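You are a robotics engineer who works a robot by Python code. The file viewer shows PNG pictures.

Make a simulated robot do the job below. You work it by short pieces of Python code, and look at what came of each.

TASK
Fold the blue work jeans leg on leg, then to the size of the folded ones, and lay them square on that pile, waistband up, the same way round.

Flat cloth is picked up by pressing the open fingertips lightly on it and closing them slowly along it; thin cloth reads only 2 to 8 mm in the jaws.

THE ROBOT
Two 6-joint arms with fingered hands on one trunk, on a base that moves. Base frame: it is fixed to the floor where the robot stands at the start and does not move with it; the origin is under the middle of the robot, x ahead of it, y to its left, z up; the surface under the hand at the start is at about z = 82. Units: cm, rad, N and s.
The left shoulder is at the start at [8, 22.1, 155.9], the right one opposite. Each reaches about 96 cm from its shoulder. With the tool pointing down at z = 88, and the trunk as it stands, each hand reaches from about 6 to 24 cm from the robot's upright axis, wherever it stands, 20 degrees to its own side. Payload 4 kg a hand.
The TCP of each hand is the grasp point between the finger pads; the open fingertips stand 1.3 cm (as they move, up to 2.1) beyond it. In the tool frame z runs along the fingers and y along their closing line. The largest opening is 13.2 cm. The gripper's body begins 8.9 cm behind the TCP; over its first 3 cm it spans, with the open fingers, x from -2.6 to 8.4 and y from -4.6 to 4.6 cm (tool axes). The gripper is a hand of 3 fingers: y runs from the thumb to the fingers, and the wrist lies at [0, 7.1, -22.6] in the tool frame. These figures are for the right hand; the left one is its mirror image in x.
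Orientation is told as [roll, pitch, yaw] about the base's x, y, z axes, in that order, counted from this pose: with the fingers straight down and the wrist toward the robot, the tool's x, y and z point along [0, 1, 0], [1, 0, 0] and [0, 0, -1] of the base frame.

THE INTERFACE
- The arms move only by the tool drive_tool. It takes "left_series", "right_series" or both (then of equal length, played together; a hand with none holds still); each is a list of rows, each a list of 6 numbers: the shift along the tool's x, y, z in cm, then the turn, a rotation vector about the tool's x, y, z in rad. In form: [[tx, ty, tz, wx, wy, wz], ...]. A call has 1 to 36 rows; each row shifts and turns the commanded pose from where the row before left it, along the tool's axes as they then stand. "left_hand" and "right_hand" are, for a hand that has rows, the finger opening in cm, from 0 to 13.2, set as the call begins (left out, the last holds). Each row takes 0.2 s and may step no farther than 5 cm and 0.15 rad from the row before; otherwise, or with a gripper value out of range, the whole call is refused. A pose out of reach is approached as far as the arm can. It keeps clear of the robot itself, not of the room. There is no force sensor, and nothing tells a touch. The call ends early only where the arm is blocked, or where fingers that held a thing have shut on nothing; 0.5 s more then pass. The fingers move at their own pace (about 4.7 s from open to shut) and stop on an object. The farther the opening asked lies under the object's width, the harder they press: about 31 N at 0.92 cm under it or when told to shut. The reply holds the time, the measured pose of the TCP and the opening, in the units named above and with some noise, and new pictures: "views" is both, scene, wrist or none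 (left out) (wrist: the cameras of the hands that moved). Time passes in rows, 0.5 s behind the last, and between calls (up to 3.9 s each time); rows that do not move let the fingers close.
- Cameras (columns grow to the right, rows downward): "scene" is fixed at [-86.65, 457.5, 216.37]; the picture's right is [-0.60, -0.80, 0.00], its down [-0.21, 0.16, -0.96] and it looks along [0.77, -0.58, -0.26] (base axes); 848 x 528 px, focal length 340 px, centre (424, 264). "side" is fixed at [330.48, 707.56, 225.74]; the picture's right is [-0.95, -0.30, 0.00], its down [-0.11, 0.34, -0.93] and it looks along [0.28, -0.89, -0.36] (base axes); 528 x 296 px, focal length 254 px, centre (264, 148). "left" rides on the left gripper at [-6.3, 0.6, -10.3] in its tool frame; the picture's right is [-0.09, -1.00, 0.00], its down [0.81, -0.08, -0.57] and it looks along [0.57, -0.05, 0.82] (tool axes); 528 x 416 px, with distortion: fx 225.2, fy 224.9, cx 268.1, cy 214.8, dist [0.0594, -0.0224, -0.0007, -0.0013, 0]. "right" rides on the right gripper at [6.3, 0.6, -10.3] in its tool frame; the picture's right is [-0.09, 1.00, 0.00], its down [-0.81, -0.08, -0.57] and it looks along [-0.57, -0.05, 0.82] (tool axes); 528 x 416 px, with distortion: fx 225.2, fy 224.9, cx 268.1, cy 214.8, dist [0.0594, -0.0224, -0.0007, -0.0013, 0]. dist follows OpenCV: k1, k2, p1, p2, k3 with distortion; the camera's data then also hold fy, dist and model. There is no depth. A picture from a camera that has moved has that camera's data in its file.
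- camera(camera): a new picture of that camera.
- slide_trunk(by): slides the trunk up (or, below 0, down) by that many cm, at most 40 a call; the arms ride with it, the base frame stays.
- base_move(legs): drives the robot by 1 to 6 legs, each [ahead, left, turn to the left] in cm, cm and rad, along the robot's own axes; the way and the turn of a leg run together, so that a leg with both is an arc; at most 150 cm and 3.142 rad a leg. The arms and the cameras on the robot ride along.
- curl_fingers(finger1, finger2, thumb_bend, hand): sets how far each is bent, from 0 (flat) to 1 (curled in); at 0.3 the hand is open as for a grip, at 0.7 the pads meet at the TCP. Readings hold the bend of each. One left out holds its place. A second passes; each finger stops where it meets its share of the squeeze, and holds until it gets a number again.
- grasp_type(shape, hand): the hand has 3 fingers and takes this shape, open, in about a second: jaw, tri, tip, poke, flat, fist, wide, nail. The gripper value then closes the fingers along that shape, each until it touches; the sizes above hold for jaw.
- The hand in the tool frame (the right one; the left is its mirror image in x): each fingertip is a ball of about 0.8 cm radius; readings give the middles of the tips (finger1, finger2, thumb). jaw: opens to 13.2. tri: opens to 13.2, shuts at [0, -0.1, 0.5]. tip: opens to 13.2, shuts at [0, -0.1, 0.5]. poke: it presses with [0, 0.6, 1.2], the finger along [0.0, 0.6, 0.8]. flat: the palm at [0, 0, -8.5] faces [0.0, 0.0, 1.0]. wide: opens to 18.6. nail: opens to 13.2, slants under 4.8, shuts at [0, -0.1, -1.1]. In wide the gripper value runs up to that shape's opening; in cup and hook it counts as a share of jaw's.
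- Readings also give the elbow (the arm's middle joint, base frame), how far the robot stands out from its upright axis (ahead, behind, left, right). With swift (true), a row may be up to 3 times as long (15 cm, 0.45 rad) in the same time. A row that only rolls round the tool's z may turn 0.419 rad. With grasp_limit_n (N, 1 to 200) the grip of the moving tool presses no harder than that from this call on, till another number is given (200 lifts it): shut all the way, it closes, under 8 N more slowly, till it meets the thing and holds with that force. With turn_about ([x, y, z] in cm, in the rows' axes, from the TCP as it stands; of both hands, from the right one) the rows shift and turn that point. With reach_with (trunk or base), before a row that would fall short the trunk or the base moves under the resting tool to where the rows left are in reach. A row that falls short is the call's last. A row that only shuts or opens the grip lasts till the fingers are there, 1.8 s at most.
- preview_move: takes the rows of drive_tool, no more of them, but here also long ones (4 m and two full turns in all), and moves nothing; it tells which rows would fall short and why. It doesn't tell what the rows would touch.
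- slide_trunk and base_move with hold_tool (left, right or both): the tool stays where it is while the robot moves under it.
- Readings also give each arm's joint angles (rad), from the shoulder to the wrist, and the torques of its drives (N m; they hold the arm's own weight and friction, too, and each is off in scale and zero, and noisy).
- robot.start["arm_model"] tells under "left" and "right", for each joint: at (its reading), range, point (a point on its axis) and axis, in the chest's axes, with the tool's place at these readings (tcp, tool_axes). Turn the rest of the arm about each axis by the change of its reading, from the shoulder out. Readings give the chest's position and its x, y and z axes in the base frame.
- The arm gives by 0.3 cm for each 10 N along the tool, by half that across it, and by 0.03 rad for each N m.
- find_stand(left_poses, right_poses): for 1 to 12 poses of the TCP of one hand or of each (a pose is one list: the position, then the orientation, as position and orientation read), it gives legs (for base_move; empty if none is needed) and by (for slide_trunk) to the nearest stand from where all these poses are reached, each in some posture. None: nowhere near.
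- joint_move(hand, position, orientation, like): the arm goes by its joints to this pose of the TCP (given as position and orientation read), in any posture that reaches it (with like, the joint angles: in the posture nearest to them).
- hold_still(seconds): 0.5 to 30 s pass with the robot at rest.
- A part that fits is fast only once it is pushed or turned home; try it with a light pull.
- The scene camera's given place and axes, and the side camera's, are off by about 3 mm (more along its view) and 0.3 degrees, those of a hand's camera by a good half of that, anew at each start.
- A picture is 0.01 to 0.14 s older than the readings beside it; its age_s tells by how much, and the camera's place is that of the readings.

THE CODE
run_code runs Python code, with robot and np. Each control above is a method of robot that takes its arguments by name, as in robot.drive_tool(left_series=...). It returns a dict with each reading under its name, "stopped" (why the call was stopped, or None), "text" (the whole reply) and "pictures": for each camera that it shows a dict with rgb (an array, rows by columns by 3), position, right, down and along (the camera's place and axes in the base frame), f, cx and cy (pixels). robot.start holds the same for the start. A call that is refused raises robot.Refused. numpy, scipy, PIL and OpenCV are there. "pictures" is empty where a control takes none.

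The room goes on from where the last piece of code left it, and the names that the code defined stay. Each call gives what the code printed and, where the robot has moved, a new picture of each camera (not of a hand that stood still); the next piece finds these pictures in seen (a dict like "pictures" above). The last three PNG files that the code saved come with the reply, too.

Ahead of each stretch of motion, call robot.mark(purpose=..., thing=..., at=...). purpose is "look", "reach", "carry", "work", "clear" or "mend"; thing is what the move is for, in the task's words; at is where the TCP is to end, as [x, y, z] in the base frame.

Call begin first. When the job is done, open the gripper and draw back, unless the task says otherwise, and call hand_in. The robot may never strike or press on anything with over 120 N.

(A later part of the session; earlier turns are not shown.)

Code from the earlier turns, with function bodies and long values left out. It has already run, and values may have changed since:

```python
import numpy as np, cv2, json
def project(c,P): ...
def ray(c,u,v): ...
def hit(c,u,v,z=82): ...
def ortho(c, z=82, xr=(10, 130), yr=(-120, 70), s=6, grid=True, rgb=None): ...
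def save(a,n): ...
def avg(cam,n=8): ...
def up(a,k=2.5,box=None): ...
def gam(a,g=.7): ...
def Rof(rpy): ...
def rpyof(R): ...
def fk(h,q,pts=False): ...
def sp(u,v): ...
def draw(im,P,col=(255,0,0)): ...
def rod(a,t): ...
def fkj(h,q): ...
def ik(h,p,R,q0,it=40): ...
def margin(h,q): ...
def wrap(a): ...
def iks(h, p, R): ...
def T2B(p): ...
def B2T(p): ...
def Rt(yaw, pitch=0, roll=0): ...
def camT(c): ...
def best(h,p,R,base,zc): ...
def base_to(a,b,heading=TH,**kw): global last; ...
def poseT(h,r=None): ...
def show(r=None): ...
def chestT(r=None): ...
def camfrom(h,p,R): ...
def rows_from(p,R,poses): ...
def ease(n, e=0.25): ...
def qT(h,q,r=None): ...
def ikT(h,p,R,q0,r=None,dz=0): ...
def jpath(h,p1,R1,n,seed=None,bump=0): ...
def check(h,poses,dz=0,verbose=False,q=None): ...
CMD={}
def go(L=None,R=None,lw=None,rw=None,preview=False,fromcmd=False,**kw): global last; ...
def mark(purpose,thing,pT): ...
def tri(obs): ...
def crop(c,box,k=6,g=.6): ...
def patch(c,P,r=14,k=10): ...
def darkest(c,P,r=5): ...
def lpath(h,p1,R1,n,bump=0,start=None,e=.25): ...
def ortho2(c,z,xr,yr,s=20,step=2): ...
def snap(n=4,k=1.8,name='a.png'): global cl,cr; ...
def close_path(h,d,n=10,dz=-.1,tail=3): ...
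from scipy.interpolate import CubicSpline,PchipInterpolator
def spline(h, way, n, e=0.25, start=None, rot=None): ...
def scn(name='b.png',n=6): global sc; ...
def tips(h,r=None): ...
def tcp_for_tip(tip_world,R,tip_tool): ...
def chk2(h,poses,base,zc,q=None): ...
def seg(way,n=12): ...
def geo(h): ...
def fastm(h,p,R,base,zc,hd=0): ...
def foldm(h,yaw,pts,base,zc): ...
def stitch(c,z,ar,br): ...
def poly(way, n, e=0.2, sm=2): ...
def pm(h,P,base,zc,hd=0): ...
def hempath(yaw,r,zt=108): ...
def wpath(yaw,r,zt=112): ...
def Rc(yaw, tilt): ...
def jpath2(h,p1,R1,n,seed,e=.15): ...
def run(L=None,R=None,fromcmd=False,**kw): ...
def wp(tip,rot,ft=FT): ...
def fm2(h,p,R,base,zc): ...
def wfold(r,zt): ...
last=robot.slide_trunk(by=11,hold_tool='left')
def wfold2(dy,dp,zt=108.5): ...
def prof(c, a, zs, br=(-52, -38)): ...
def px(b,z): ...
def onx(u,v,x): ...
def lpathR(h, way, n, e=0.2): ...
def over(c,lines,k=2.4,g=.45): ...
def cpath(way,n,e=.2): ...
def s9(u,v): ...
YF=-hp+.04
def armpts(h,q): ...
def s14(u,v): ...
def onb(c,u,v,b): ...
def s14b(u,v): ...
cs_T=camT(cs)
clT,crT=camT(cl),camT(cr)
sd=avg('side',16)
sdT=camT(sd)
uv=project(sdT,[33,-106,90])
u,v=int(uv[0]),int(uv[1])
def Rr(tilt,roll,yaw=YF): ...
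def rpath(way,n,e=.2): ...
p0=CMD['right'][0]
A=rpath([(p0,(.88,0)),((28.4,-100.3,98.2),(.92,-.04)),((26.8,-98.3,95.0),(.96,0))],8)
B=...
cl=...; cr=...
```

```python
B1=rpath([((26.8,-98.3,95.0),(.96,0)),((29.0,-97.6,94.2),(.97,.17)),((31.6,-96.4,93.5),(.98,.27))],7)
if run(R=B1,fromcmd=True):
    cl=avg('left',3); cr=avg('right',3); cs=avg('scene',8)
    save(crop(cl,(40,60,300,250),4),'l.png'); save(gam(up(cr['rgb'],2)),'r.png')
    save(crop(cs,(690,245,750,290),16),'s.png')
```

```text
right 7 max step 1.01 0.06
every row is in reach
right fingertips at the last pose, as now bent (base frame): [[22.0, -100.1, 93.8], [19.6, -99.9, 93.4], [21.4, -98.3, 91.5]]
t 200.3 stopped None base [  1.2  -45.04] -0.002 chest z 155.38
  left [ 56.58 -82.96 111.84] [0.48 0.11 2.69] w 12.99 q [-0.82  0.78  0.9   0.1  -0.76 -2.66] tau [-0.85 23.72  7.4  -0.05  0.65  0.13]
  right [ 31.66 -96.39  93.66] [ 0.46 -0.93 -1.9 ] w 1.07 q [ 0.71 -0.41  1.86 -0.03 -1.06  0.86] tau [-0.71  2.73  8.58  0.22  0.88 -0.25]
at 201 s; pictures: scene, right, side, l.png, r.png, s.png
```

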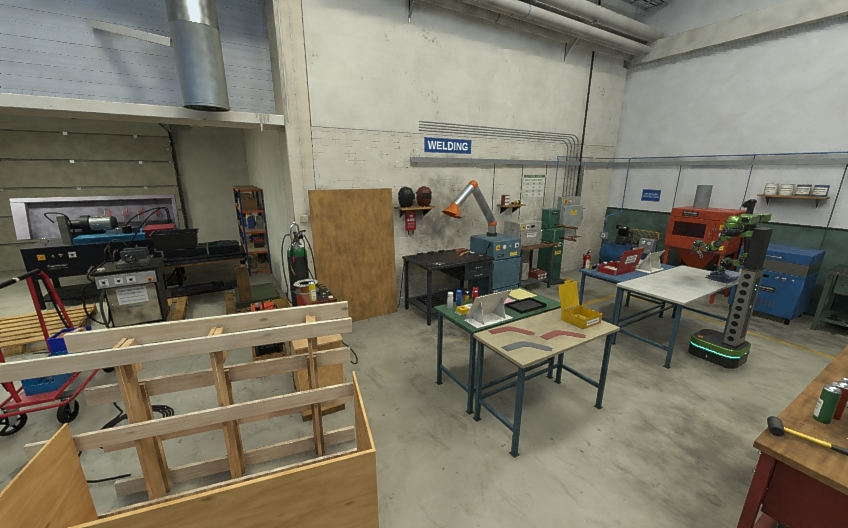

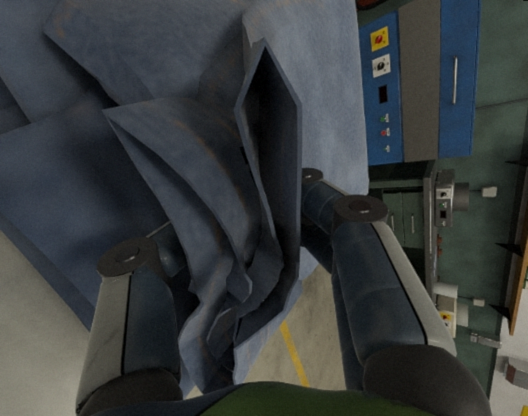

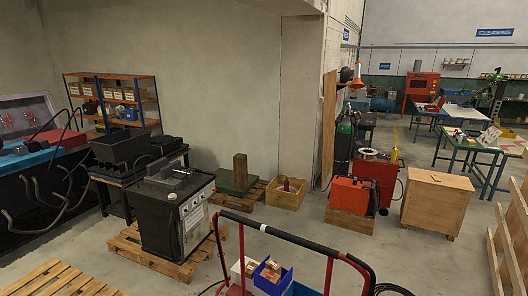

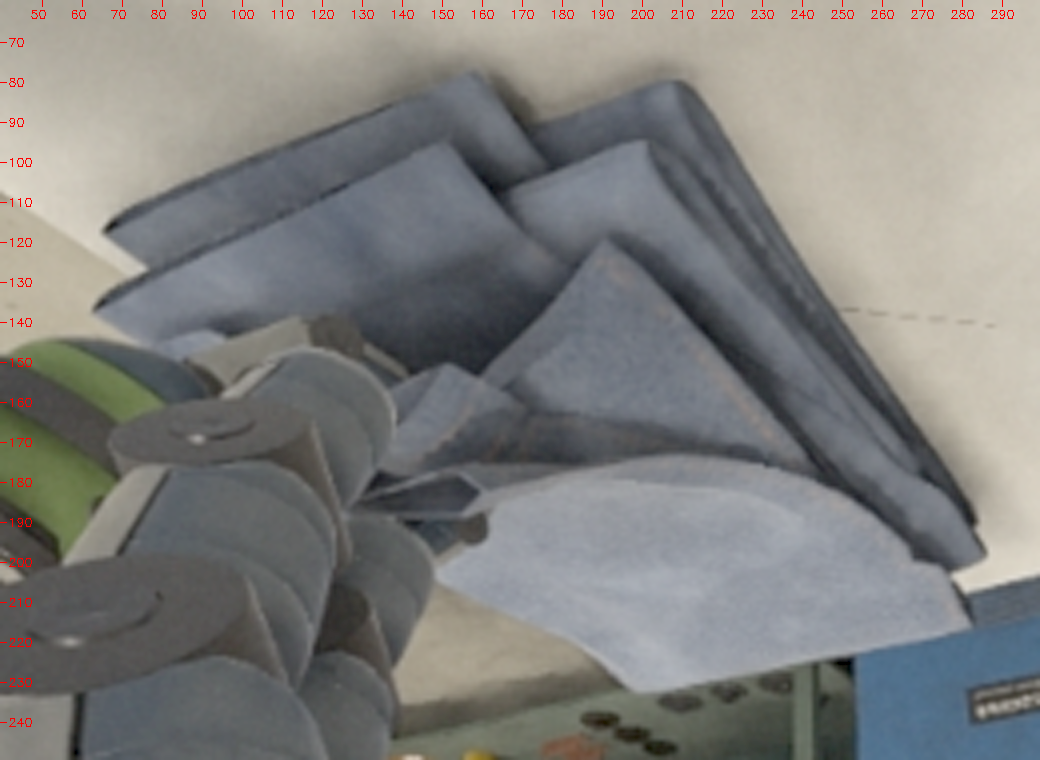

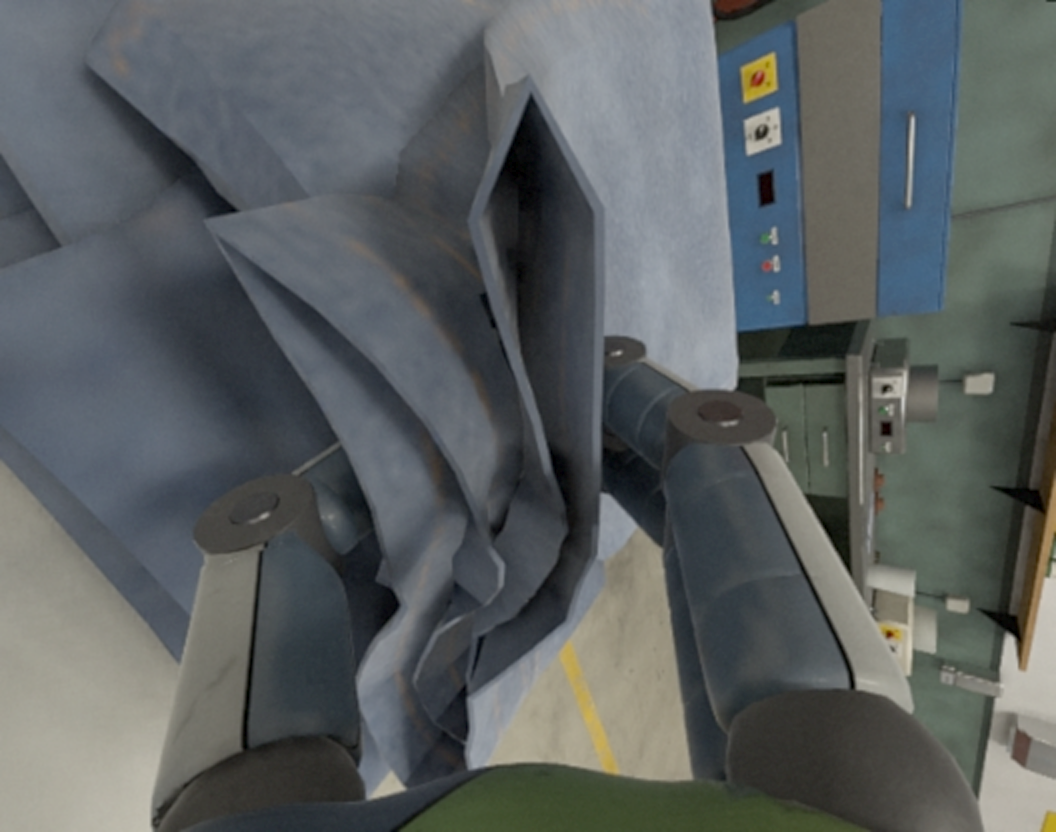

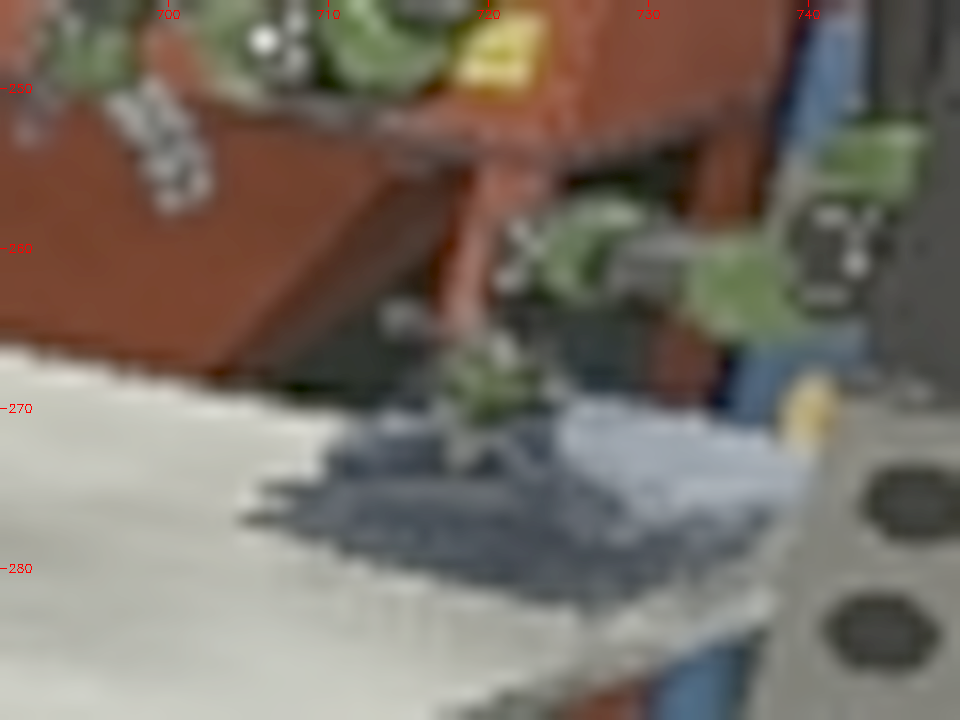

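```python
clT,crT=camT(cl),camT(cr)
print('far knee',tri([(crT,43.5,31),(clT,191,119)]))
print('hem/knee2',tri([(crT,103,110),(clT,151,151)]))
print('waist far',tri([(crT,265,41),(clT,161,183)]))
for nm,uv in dict(thighfar=(283,216),thighfar2=(277,203),pile_thighfar=(286,199),pile_knee=(201,95),pile_wfar=(151,95),pile_wnear=(63,137),my_near=(80,147)).items():
    print(nm,[np.round(hit(clT,*uv,z),1).tolist() for z in (86,87,88,89,90)])
for uv in [(183,398),(203,392),(180,342)]:
    print(uv,[np.round(hit(crT,*uv,z),1).tolist() for z in (87,88,90)])
save(ortho2(clT,88.5,(12,54),(-134,-82),18),'l.png')
```

```text
far knee (array([ 41.33, -92.99,  87.44]), [[-0.2, 0.1], [0.0, 0.0]])
hem/knee2 (array([ 36.94, -90.87,  94.18]), [[-0.9, 0.5], [0.2, 0.1]])
waist far (array([ 37.09, -93.23,  98.07]), [[4.3, -0.5], [-0.1, -0.7]])
thighfar [[43.3, -135.4, 86.0], [43.8, -133.5, 87.0], [44.3, -131.5, 88.0], [44.9, -129.6, 89.0], [45.4, -127.6, 90.0]]
thighfar2 [[44.3, -126.7, 86.0], [44.8, -125.0, 87.0], [45.2, -123.3, 88.0], [45.7, -121.7, 89.0], [46.2, -120.0, 90.0]]
pile_thighfar [[47.2, -125.7, 86.0], [47.6, -124.1, 87.0], [48.0, -122.4, 88.0], [48.4, -120.8, 89.0], [48.8, -119.1, 90.0]]
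pile_knee [[44.5, -91.1, 86.0], [45.0, -90.5, 87.0], [45.5, -89.9, 88.0], [45.9, -89.4, 89.0], [46.4, -88.8, 90.0]]
pile_wfar [[37.9, -88.3, 86.0], [38.6, -87.9, 87.0], [39.3, -87.4, 88.0], [39.9, -86.9, 89.0], [40.6, -86.4, 90.0]]
pile_wnear [[18.7, -88.7, 86.0], [19.9, -88.3, 87.0], [21.2, -87.8, 88.0], [22.5, -87.3, 89.0], [23.8, -86.8, 90.0]]
my_near [[18.8, -91.3, 86.0], [20.1, -90.8, 87.0], [21.3, -90.2, 88.0], [22.6, -89.6, 89.0], [23.9, -89.1, 90.0]]
(183, 398) [[19.8, -89.3, 87.0], [20.9, -89.2, 88.0], [23.1, -89.0, 90.0]]
(203, 392) [[18.5, -90.5, 87.0], [19.7, -90.3, 88.0], [22.1, -89.9, 90.0]]
(180, 342) [[23.6, -90.9, 87.0], [24.4, -90.7, 88.0], [26.1, -90.3, 90.0]]
at 201 s; pictures: l.png
```

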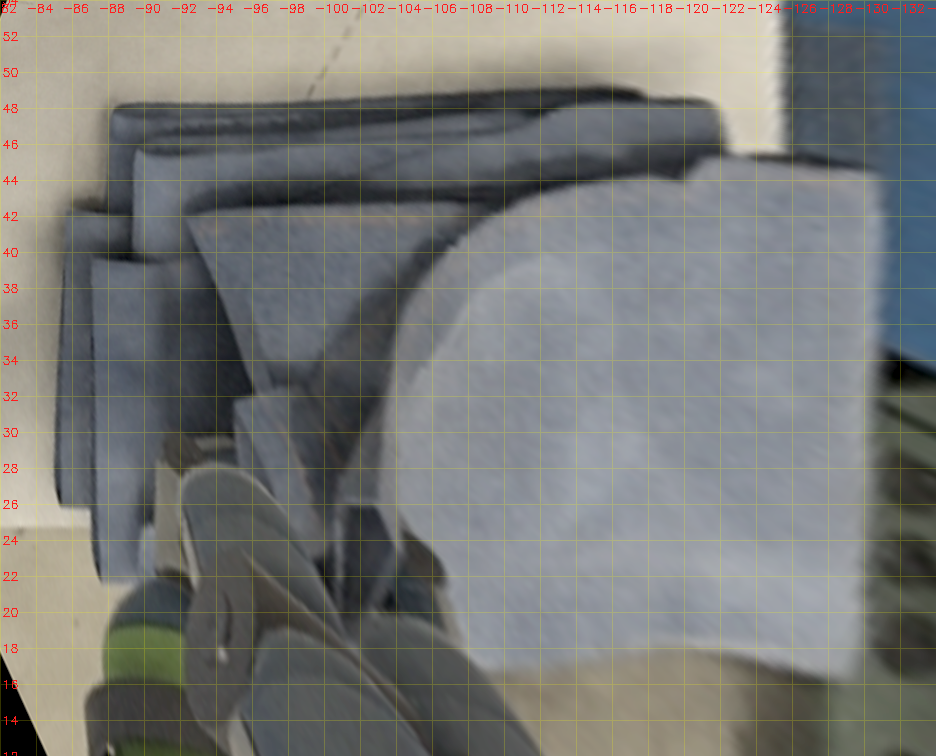

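```python
B2=rpath([((31.6,-96.4,93.5),(.98,.27,YF)),((32.2,-95.2,92.2),(1.,.17,YF+.025)),((32.0,-94.5,90.8),(1.,0,YF+.04))],8)
if run(R=B2,fromcmd=True):
    cl=avg('left',3); cr=avg('right',3); cs=avg('scene',8)
    save(crop(cl,(40,60,300,250),4),'l.png'); save(gam(up(cr['rgb'],2)),'r.png')
    save(crop(cs,(690,245,750,290),16),'s.png')
    print(tips('right'))
```

```text
right 8 max step 0.57 0.053
every row is in reach
right fingertips at the last pose, as now bent (base frame): [[22.6, -98.2, 90.9], [20.2, -98.1, 90.9], [21.4, -96.6, 88.8]]
t 202.9 stopped None base [  1.2  -45.04] -0.002 chest z 155.38
  left [ 56.61 -82.96 111.83] [0.48 0.11 2.69] w 12.99 q [-0.82  0.78  0.9   0.1  -0.76 -2.66] tau [-1.2  22.9   8.03 -0.03  0.62  0.06]
  right [ 32.13 -94.56  91.06] [ 0.02 -1.01 -1.5 ] w 1.05 q [ 0.51 -0.33  1.74 -0.27 -1.23  1.04] tau [-0.29  1.09  5.73  0.24 -0.37 -0.03]
[[ 33.42 -95.17  91.12]
 [ 31.05 -95.32  91.08]
 [ 32.08 -93.62  89.02]]
at 203 s; pictures: scene, right, side, l.png, r.png, s.png
```

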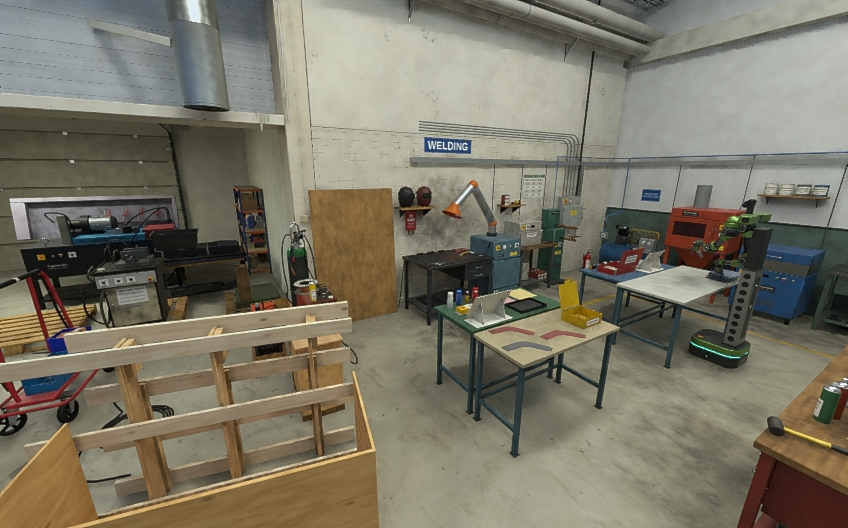

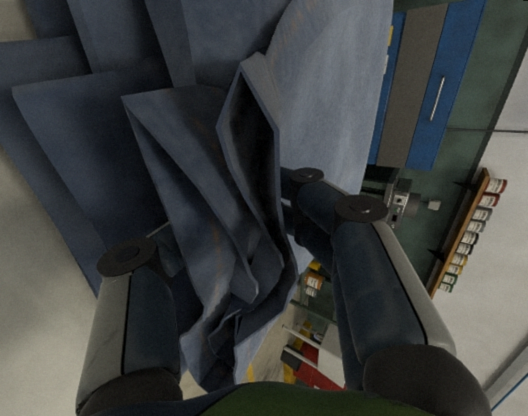

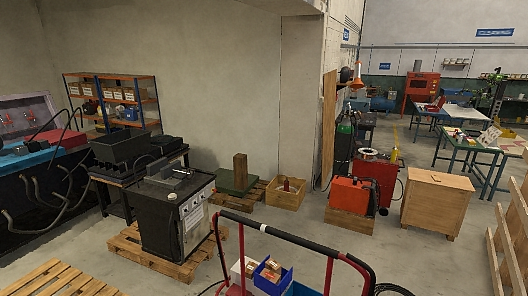

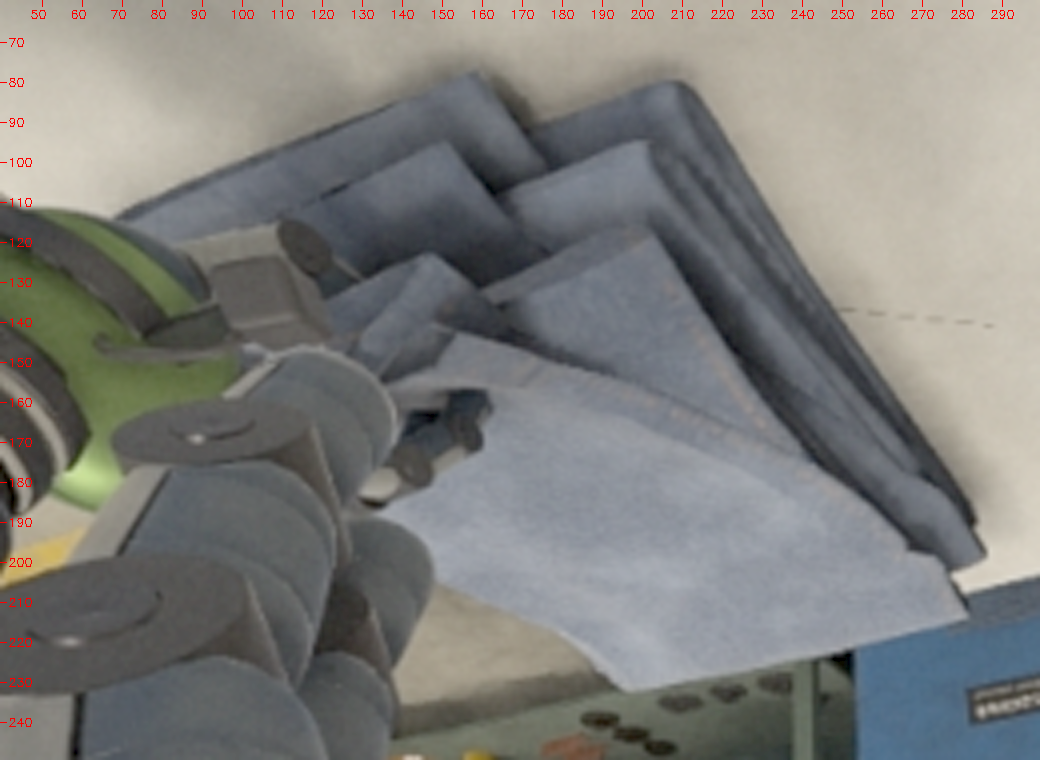

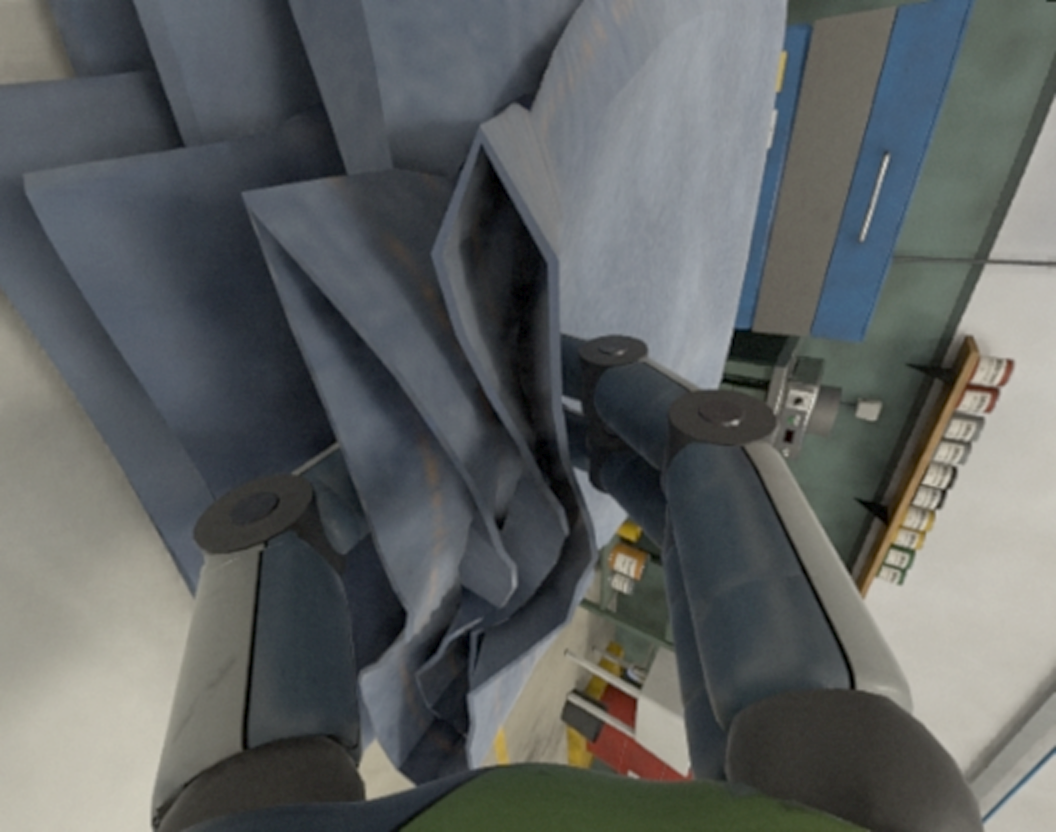

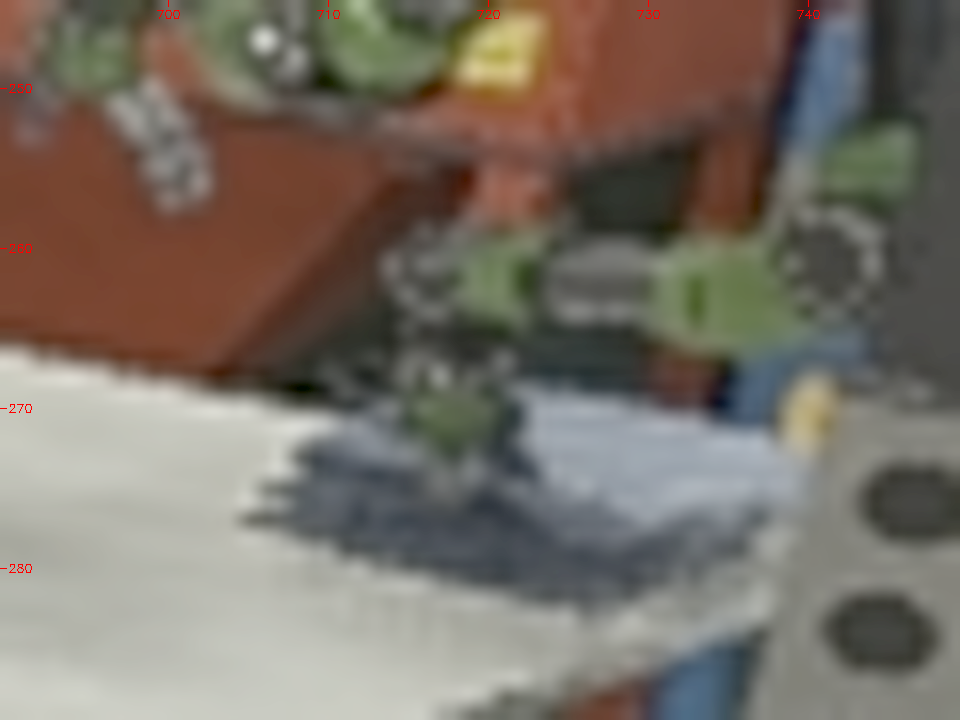

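```python
clT,crT=camT(cl),camT(cr)
print('hem/knee2',tri([(crT,122,97),(clT,148,123)]))
print('waist far',tri([(crT,241,63),(clT,148,141)]))
print('pile waist far',tri([(crT,13,87),(clT,151,95)]))
for nm,uv in dict(knee=(200,116),thighfar=(281.5,215),thighnear=(196,232)).items():
    print(nm,[np.round(hit(clT,*uv,z),1).tolist() for z in (87,88,89,90,91,92)])
for uv in [(183,370),(203,392),(180,338)]:
    print(uv,[np.round(hit(crT,*uv,z),1).tolist() for z in (87,88,90)])
csT=camT(cs)
for uv in [(740,272),(737,276),(729,277.5)]:
    print(uv,[np.round(hit(csT,*uv,z),1).tolist() for z in (87,89,91)])
save(ortho2(clT,90.5,(12,54),(-134,-82),18),'l.png')
print(last['right_fingertips'],[k for k in last if k.startswith('right')])
```

```text
hem/knee2 (array([ 37.38, -89.2 ,  90.58]), [[-1.0, 0.1], [0.1, 0.2]])
waist far (array([ 37.91, -89.41,  94.16]), [[-7.0, -2.8], [0.1, 1.0]])
pile waist far (array([ 37.71, -88.48,  85.73]), [[-1.1, 0.5], [0.2, 0.2]])
knee [[42.7, -93.3, 87.0], [43.3, -92.7, 88.0], [43.8, -92.0, 89.0], [44.4, -91.4, 90.0], [44.9, -90.7, 91.0], [45.5, -90.1, 92.0]]
thighfar [[43.6, -132.6, 87.0], [44.1, -130.7, 88.0], [44.7, -128.8, 89.0], [45.2, -126.8, 90.0], [45.7, -124.9, 91.0], [46.3, -123.0, 92.0]]
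thighnear [[13.8, -131.0, 87.0], [15.3, -129.1, 88.0], [16.8, -127.2, 89.0], [18.3, -125.4, 90.0], [19.8, -123.5, 91.0], [21.3, -121.6, 92.0]]
(183, 370) [[20.5, -89.0, 87.0], [22.2, -88.7, 88.0], [25.5, -88.0, 90.0]]
(203, 392) [[15.8, -89.7, 87.0], [18.0, -89.3, 88.0], [22.3, -88.5, 90.0]]
(180, 338) [[23.4, -89.6, 87.0], [24.8, -89.2, 88.0], [27.6, -88.5, 90.0]]
(740, 272) [[25.1, -139.2, 87.0], [22.5, -130.2, 89.0], [20.0, -121.2, 91.0]]
(737, 276) [[19.6, -112.8, 87.0], [17.2, -104.2, 89.0], [14.8, -95.6, 91.0]]
(729, 277.5) [[22.1, -96.0, 87.0], [19.7, -87.6, 89.0], [17.2, -79.2, 91.0]]
[[1.23, 0.43, 0.58], [-1.14, 0.38, 0.54], [0.01, -2.23, 0.29]] ['right_position', 'right_orientation', 'right_grip_width', 'right_shape', 'right_bend', 'right_fingertips', 'right_joint angles', 'right_joint torques', 'right_elbow', "right joints allow a turn about the tool's z of"]
at 203 s; pictures: l.png
```

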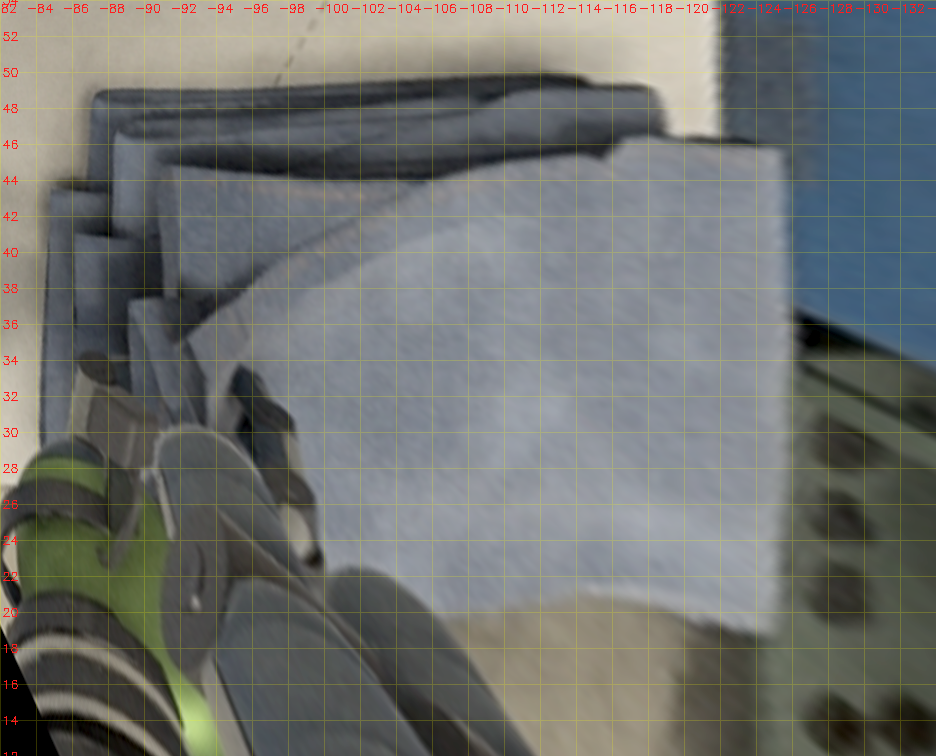

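```python
y=YF+.04
p0=CMD['right'][0]
C1=[(p0+[0,0,.12*i],Rr(1.,0,y)) for i in range(1,6)]
C2=rpath([(p0+[0,0,.6],(1.,0,y)),((31.9,-90.3,91.2),(1.,0,y)),((32.0,-85.5,91.4),(1.,0,y)),((34,-82,95.5),(.95,0,y)),((38,-82,104),(.85,0,y))],15)
check('right',C1+C2)
for p,R in C2: print(p)
mark('clear','blue work jeans on the pile',(38,-82,104))
if run(R=C1+C2,fromcmd=True,rw=5.0):
    cl=avg('left',4); cr=avg('right',4); cs=avg('scene',8)
    save(crop(cl,(40,60,300,250),4),'l.png'); save(gam(up(cr['rgb'],2)),'r.png')
    save(crop(cs,(690,245,750,290),16),'s.png')
```

```text
right min margin 0.18 at row 19 max dq 0.1 end q [ 0.09 -0.25  2.11 -0.16 -1.83  1.36] min z 90.9
[ 31.99 -94.11  91.39]
[ 31.98 -93.29  91.37]
[ 31.96 -92.03  91.31]
[ 31.92 -90.69  91.23]
[ 31.85 -89.24  91.11]
[ 31.82 -87.74  91.05]
[ 31.9  -86.23  91.2 ]
[ 32.16 -84.79  91.71]
[ 32.64 -83.51  92.68]
[ 33.34 -82.49  94.13]
[ 34.28 -81.88  96.09]
[ 35.43 -81.68  98.51]
[ 36.69 -81.77 101.2 ]
[ 37.57 -81.92 103.08]
[ 38. -82. 104.]
right 20 max step 2.98 0.032
every row is in reach
right fingertips at the last pose, as now bent (base frame): [[29.9, -86.4, 103.9], [27.5, -86.3, 104.0], [28.7, -84.5, 102.2]]
t 208.2 stopped None base [  1.2  -45.04] -0.002 chest z 155.38
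  left [ 56.6  -82.94 111.84] [0.48 0.11 2.69] w 12.99 q [-0.82  0.78  0.9   0.1  -0.76 -2.65] tau [-0.87 23.55  7.96  0.    0.64  0.05]
  right [ 38.08 -82.   104.04] [ 0.01 -0.85 -1.49] w 5.15 q [ 0.09 -0.27  2.13 -0.15 -1.83  1.35] tau [ 1.02  4.61  7.09 -0.32  0.22 -0.05]
at 208 s; pictures: scene, right, side, l.png, r.png, s.png
```

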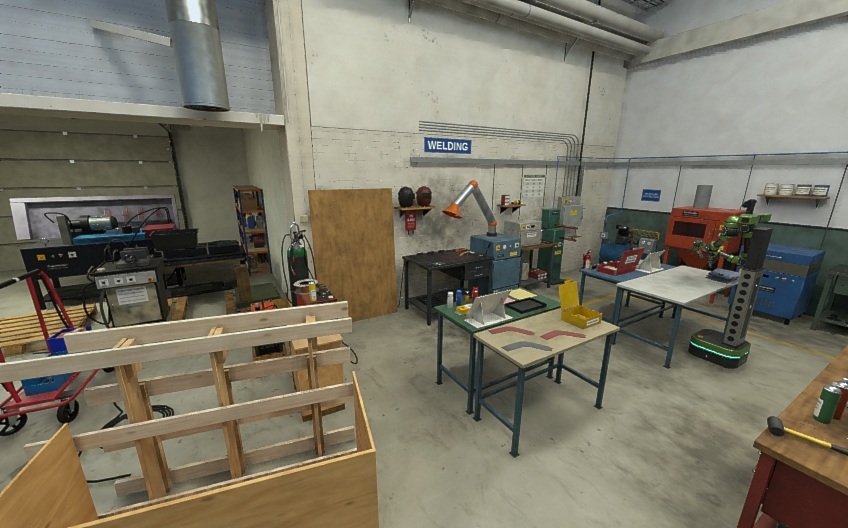

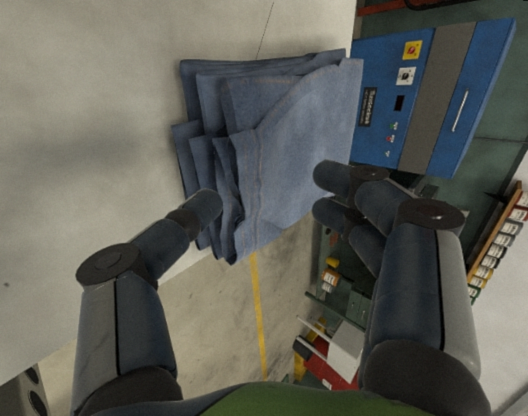

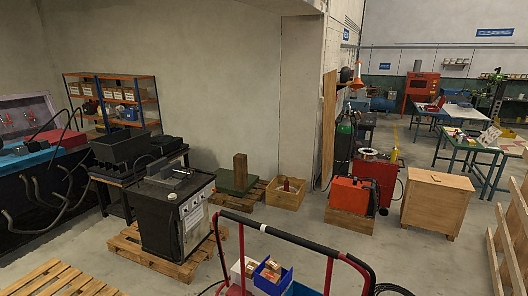

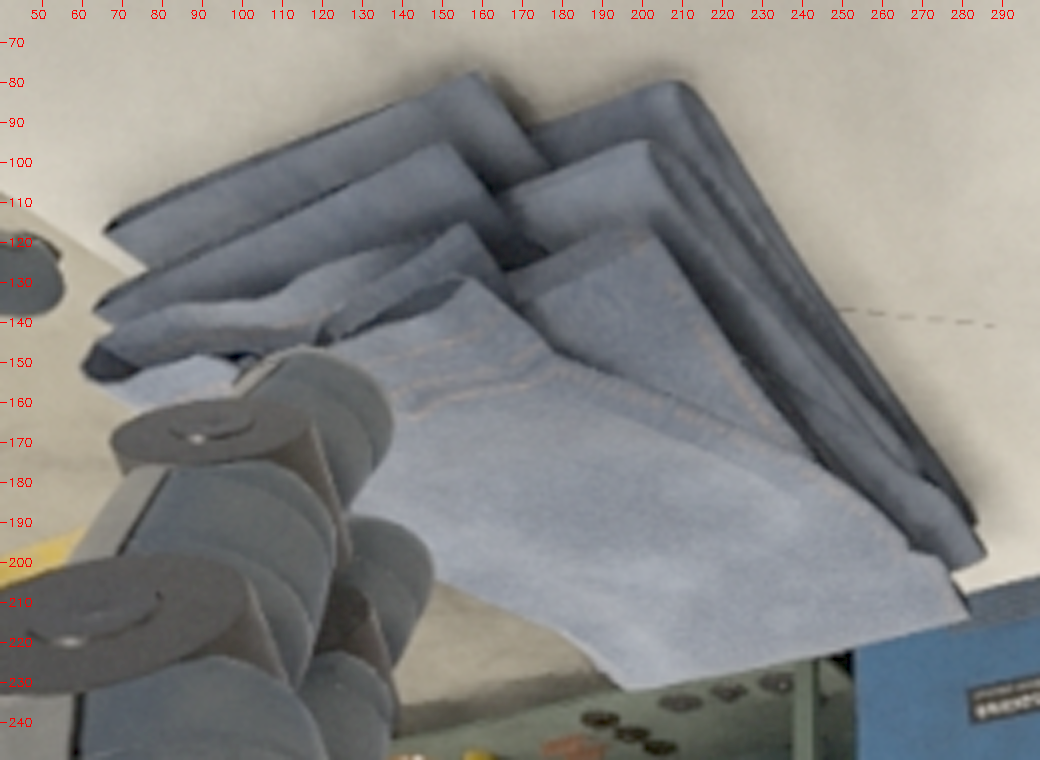

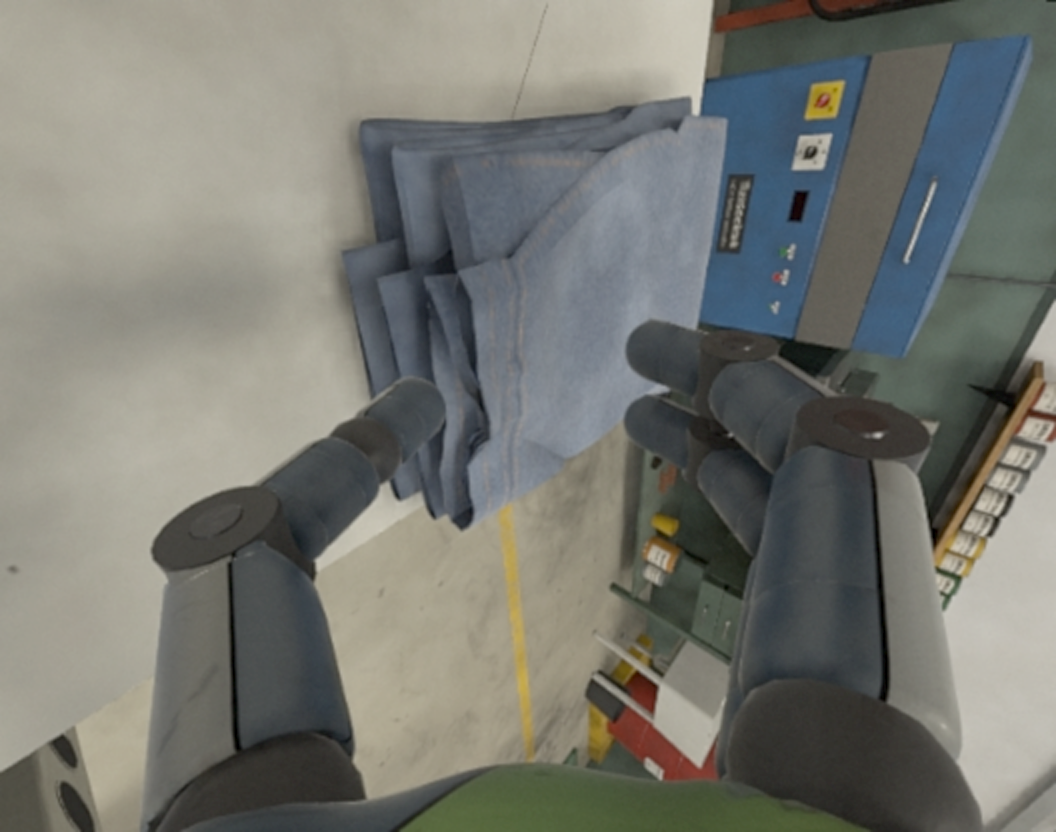

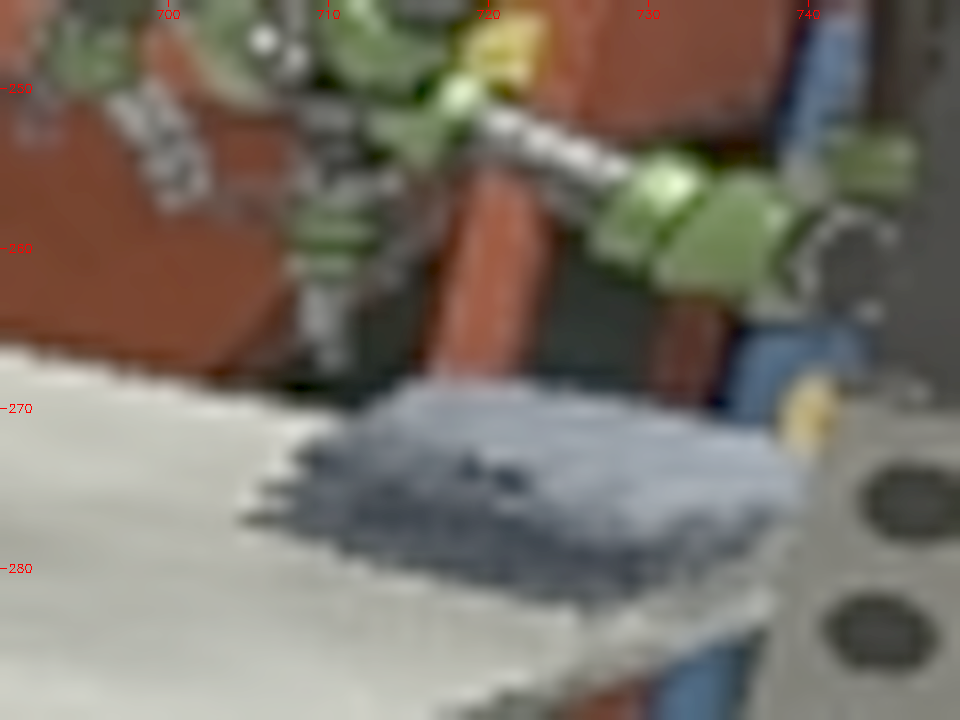

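```python
cl=avg('left',10); cr=avg('right',10)
clT,crT=camT(cl),camT(cr)
save(crop(cr,(160,40,380,280),4.5,g=.75),'r.png')
save(crop(cr,(190,120,290,275),7,g=.6),'r2.png')
for nm,(ur,ul) in dict(waist_far_top=((229,135),(155,129)),waist_far_low=((212.5,138),(156,115)),knee=((226,78),(200,116)),thighfar=((363,59),(281.5,215)),waist_near_top=((231,265),(61,153)),waist_near_low=((218,260),(67,141)),
   pile_wfar=((189,139),(151,95)),pile_knee=((197,73),(201,95)),pile_thigh=((345.5,49),(286,199)),pile_wnear=((199,250),(63,137)),seam=((255,129),(177,148))).items():
    print(nm,tri([(crT,*ur),(clT,*ul)]))
save(ortho2(crT,90.5,(12,54),(-134,-82),18),'o.png')
```

```text
waist_far_top (array([ 38.8 , -89.34,  92.31]), [[-0.7, -0.1], [0.2, 0.5]])
waist_far_low (array([ 38.02, -89.67,  88.86]), [[-0.9, -0.1], [0.2, 0.7]])
knee (array([ 43.68, -92.3 ,  89.04]), [[-2.4, -0.6], [0.4, 1.9]])
thighfar (array([  45.49, -125.98,   90.11]), [[1.7, 0.5], [0.1, -1.2]])
waist_near_top (array([ 19.44, -89.  ,  89.56]), [[0.2, 0.0], [-0.1, -0.2]])
waist_near_low (array([ 17.3 , -89.8 ,  85.09]), [[1.2, -0.0], [-0.6, -1.2]])
pile_wfar (array([ 37.73, -88.48,  85.86]), [[-0.8, -0.1], [0.3, 0.7]])
pile_knee (array([ 44.18, -91.45,  85.43]), [[-0.8, -0.1], [0.2, 0.6]])
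pile_thigh (array([  47.37, -125.17,   86.36]), [[-0.0, -0.0], [-0.0, 0.0]])
pile_wnear (array([ 27.16, -84.52,  92.18]), [[9.3, -2.9], [-7.3, -7.5]])
seam (array([ 38.64, -93.66,  91.83]), [[-0.2, -0.1], [0.0, 0.2]])
at 208 s; pictures: r.png, r2.png, o.png
```

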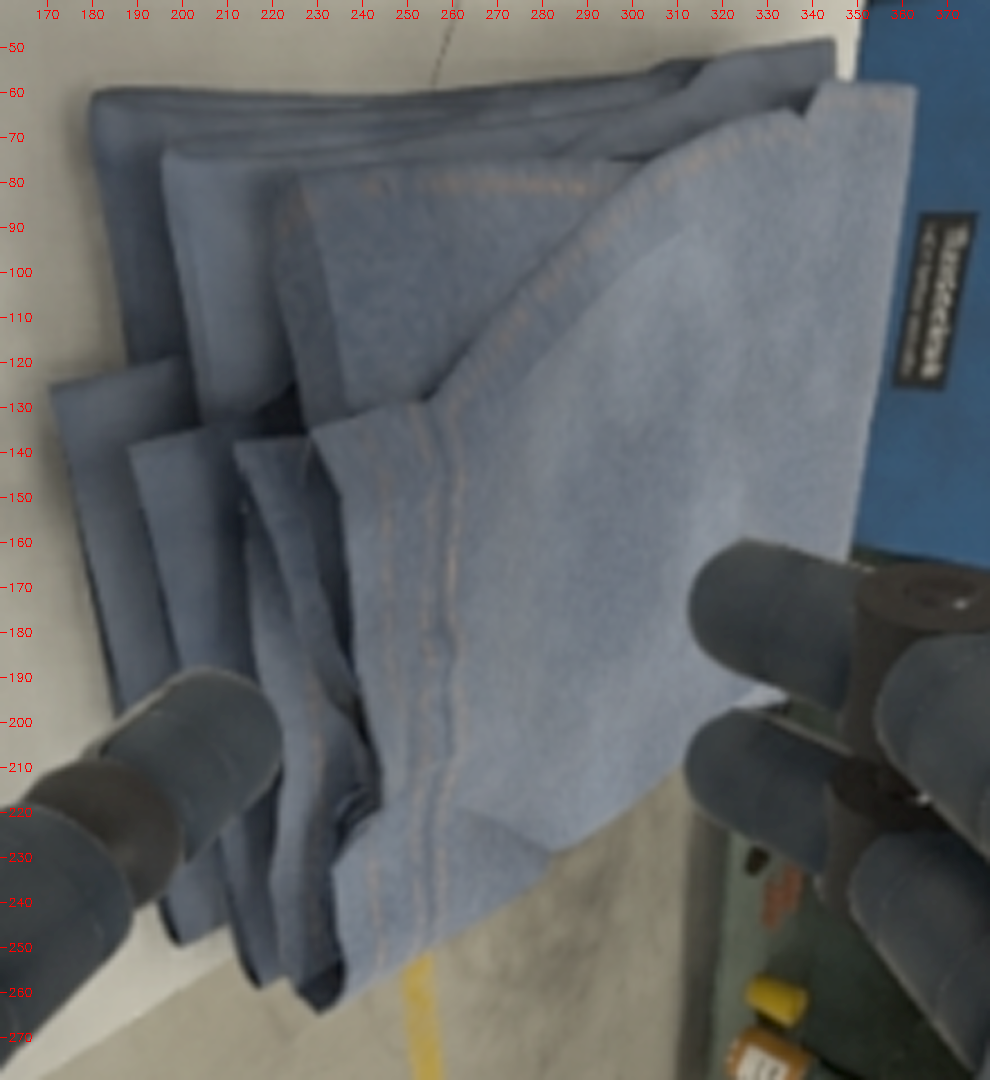

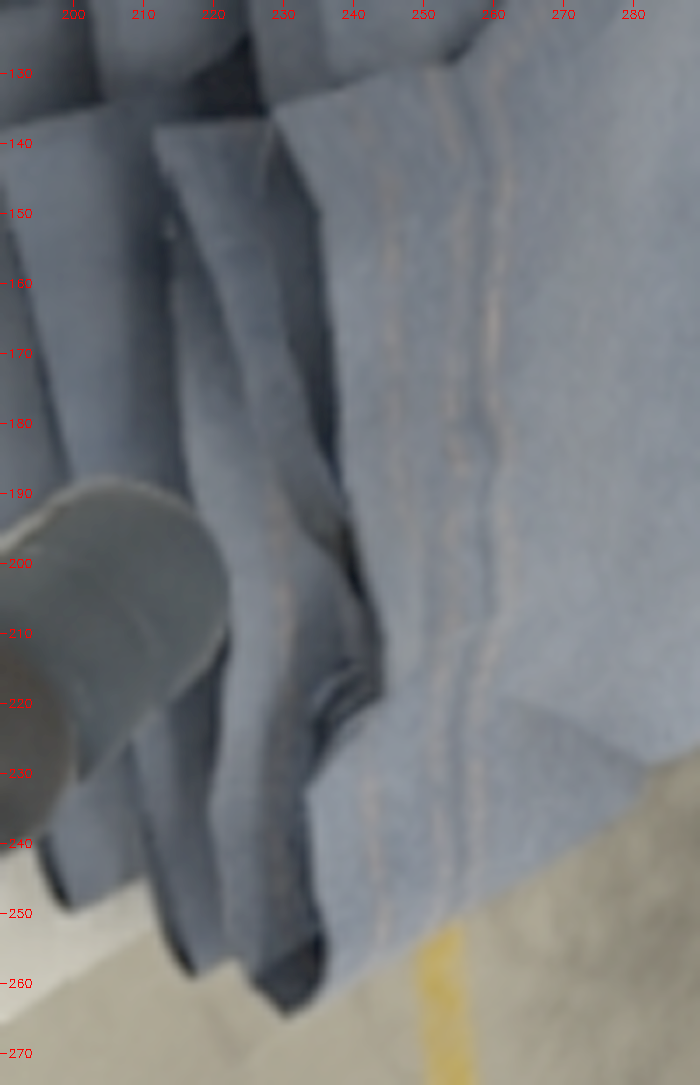

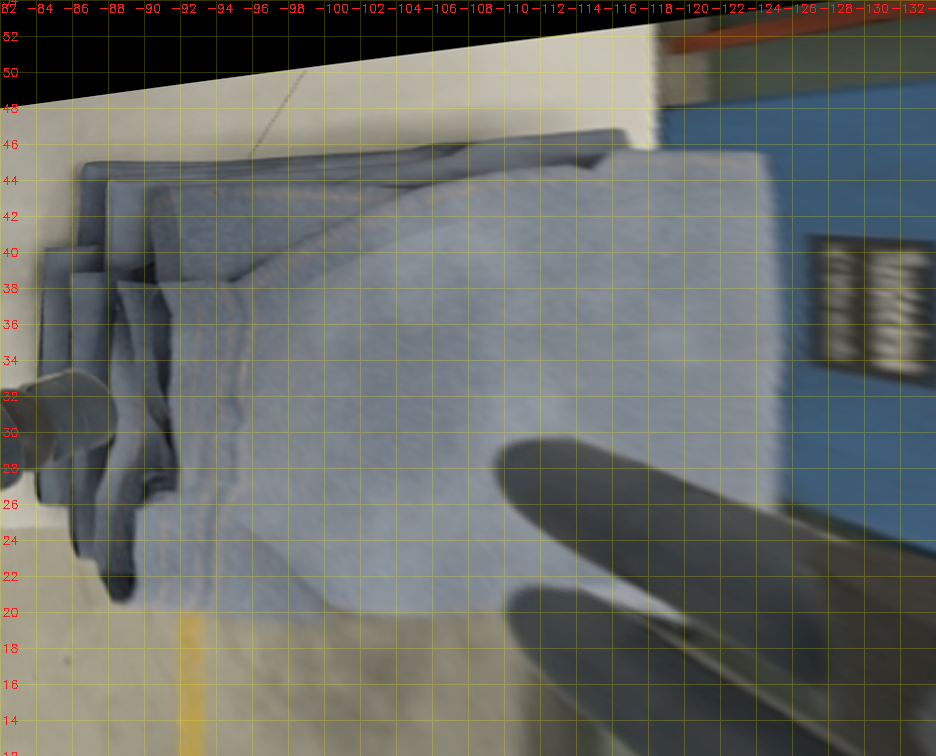

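```python
def atb(c,u,v,b):
    r=ray(c,u,v);p=np.array(c['position']);return p+r*(b-p[1])/r[1]
for uv in [(229,135),(235,150),(238,180),(244,217),(233,232),(235,252),(231,265),(212.5,138),(216,175),(222,205),(219,235),(222,256)]:
    print(uv,atb(crT,*uv,-89.2),atb(crT,*uv,-90))
print(tri([(crT,233,232),(clT,89,148)]),tri([(crT,219,235),(clT,82,135)]))
print('pile near',tri([(crT,218,260),(clT,63,137)]),tri([(crT,199,250),(clT,65,117)]))
W=np.array([[38.4,-89.5],[19.4,-89.0]]);Tf=np.array([[45.5,-126.0],[18.6,-125.0]])
print('length',(W[:,1].mean()-Tf[:,1].mean()),'waistband angle',np.degrees(np.arctan2(*(W[0]-W[1])[::-1])),'pile',np.degrees(np.arctan2(.3,18.9)))
print('far edge',np.degrees(np.arctan2(45.5-43.7,126-92.3)),'pile',np.degrees(np.arctan2(47.4-44.2,125.2-91.45)))
save(crop(cl,(50,100,190,175),8,g=.6),'l.png')
print(last['text'])
```

```text
(229, 135) [ 38.85 -89.2   92.59] [ 38.59 -90.    91.59]
(235, 150) [ 37.46 -89.2   93.25] [ 37.13 -90.    92.29]
(238, 180) [ 34.17 -89.2   93.18] [ 33.67 -90.    92.21]
(244, 217) [ 29.49 -89.2   93.51] [ 28.74 -90.    92.56]
(233, 232) [ 26.11 -89.2   90.9 ] [ 25.17 -90.    89.81]
(235, 252) [ 22.5  -89.2   90.71] [ 21.38 -90.    89.61]
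(231, 265) [ 19.08 -89.2   89.21] [ 17.77 -90.    88.03]
(212.5, 138) [ 38.2  -89.2   89.69] [ 37.91 -90.    88.54]
(216, 175) [ 33.82 -89.2   89.16] [ 33.3  -90.    87.98]
(222, 205) [ 29.75 -89.2   89.38] [ 29.01 -90.    88.2 ]
(219, 235) [ 23.99 -89.2   87.38] [ 22.94 -90.    86.1 ]
(222, 256) [ 19.76 -89.2   87.15] [ 18.49 -90.    85.86]
(array([ 26.3 , -89.04,  91.12]), [[0.0, -0.0], [-0.0, -0.0]]) (array([ 25.39, -88.1 ,  89.04]), [[-0.4, -0.0], [0.2, 0.4]])
pile near (array([ 18.53, -88.87,  86.03]), [[-0.9, -0.1], [0.4, 0.9]]) (array([ 20.34, -87.34,  83.61]), [[-0.7, 0.0], [0.4, 0.6]])
length 36.25 waistband angle -1.507435758774968 pile 0.9093804491991415
far edge 3.0574034268841244 pile 5.41629688754515
clock: 208.2
left_position: [47.06, -88.7, 111.84]
left_orientation: [0.478, 0.106, 2.581]
left_grip_width: 12.99
left_shape: jaw
left_bend: [0.3, 0.3, 0.31]
left_fingertips: [[-1.16, 7.42, 0.47], [1.27, 7.4, 0.52], [0.0, -7.59, 0.38]]
left_joint angles: [-0.819, 0.778, 0.0, 0.897, 0.101, -0.761, -2.655]
left_joint torques: [-0.87, 23.55, -0.26, 7.96, 0.0, 0.64, 0.05]
left_elbow: [24.0, -47.2, 131.4]
right_position: [28.76, -85.71, 104.04]
right_orientation: [0.005, -0.85, -1.597]
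right_grip_width: 5.15
right_shape: jaw
right_bend: [0.55, 0.55, 0.54]
right_fingertips: [[1.2, 3.26, 0.55], [-1.15, 3.33, 0.39], [0.01, -3.44, 0.43]]
right_joint angles: [0.086, -0.269, 0.0, 2.129, -0.155, -1.826, 1.353]
right_joint torques: [1.02, 4.61, 0.16, 7.09, -0.32, 0.22, -0.05]
right_elbow: [-4.4, -66.5, 118.2]
right joints allow a turn about the tool's z of: [1.396, -0.175]
trunk travel left (down, up): [-80.6, 3.4]
robot x, y, heading: [-3.8, -44.9, -0.113]
stands out: [63.0, 29.0, 32.0, 43.0]
chest position: [-3.46, -45.2, 155.38]
chest axes: [[0.9936, -0.1131, -0.002], [0.1132, 0.9936, 0.0014], [0.0018, -0.0016, 1.0]]
at 208 s; pictures: l.png
```

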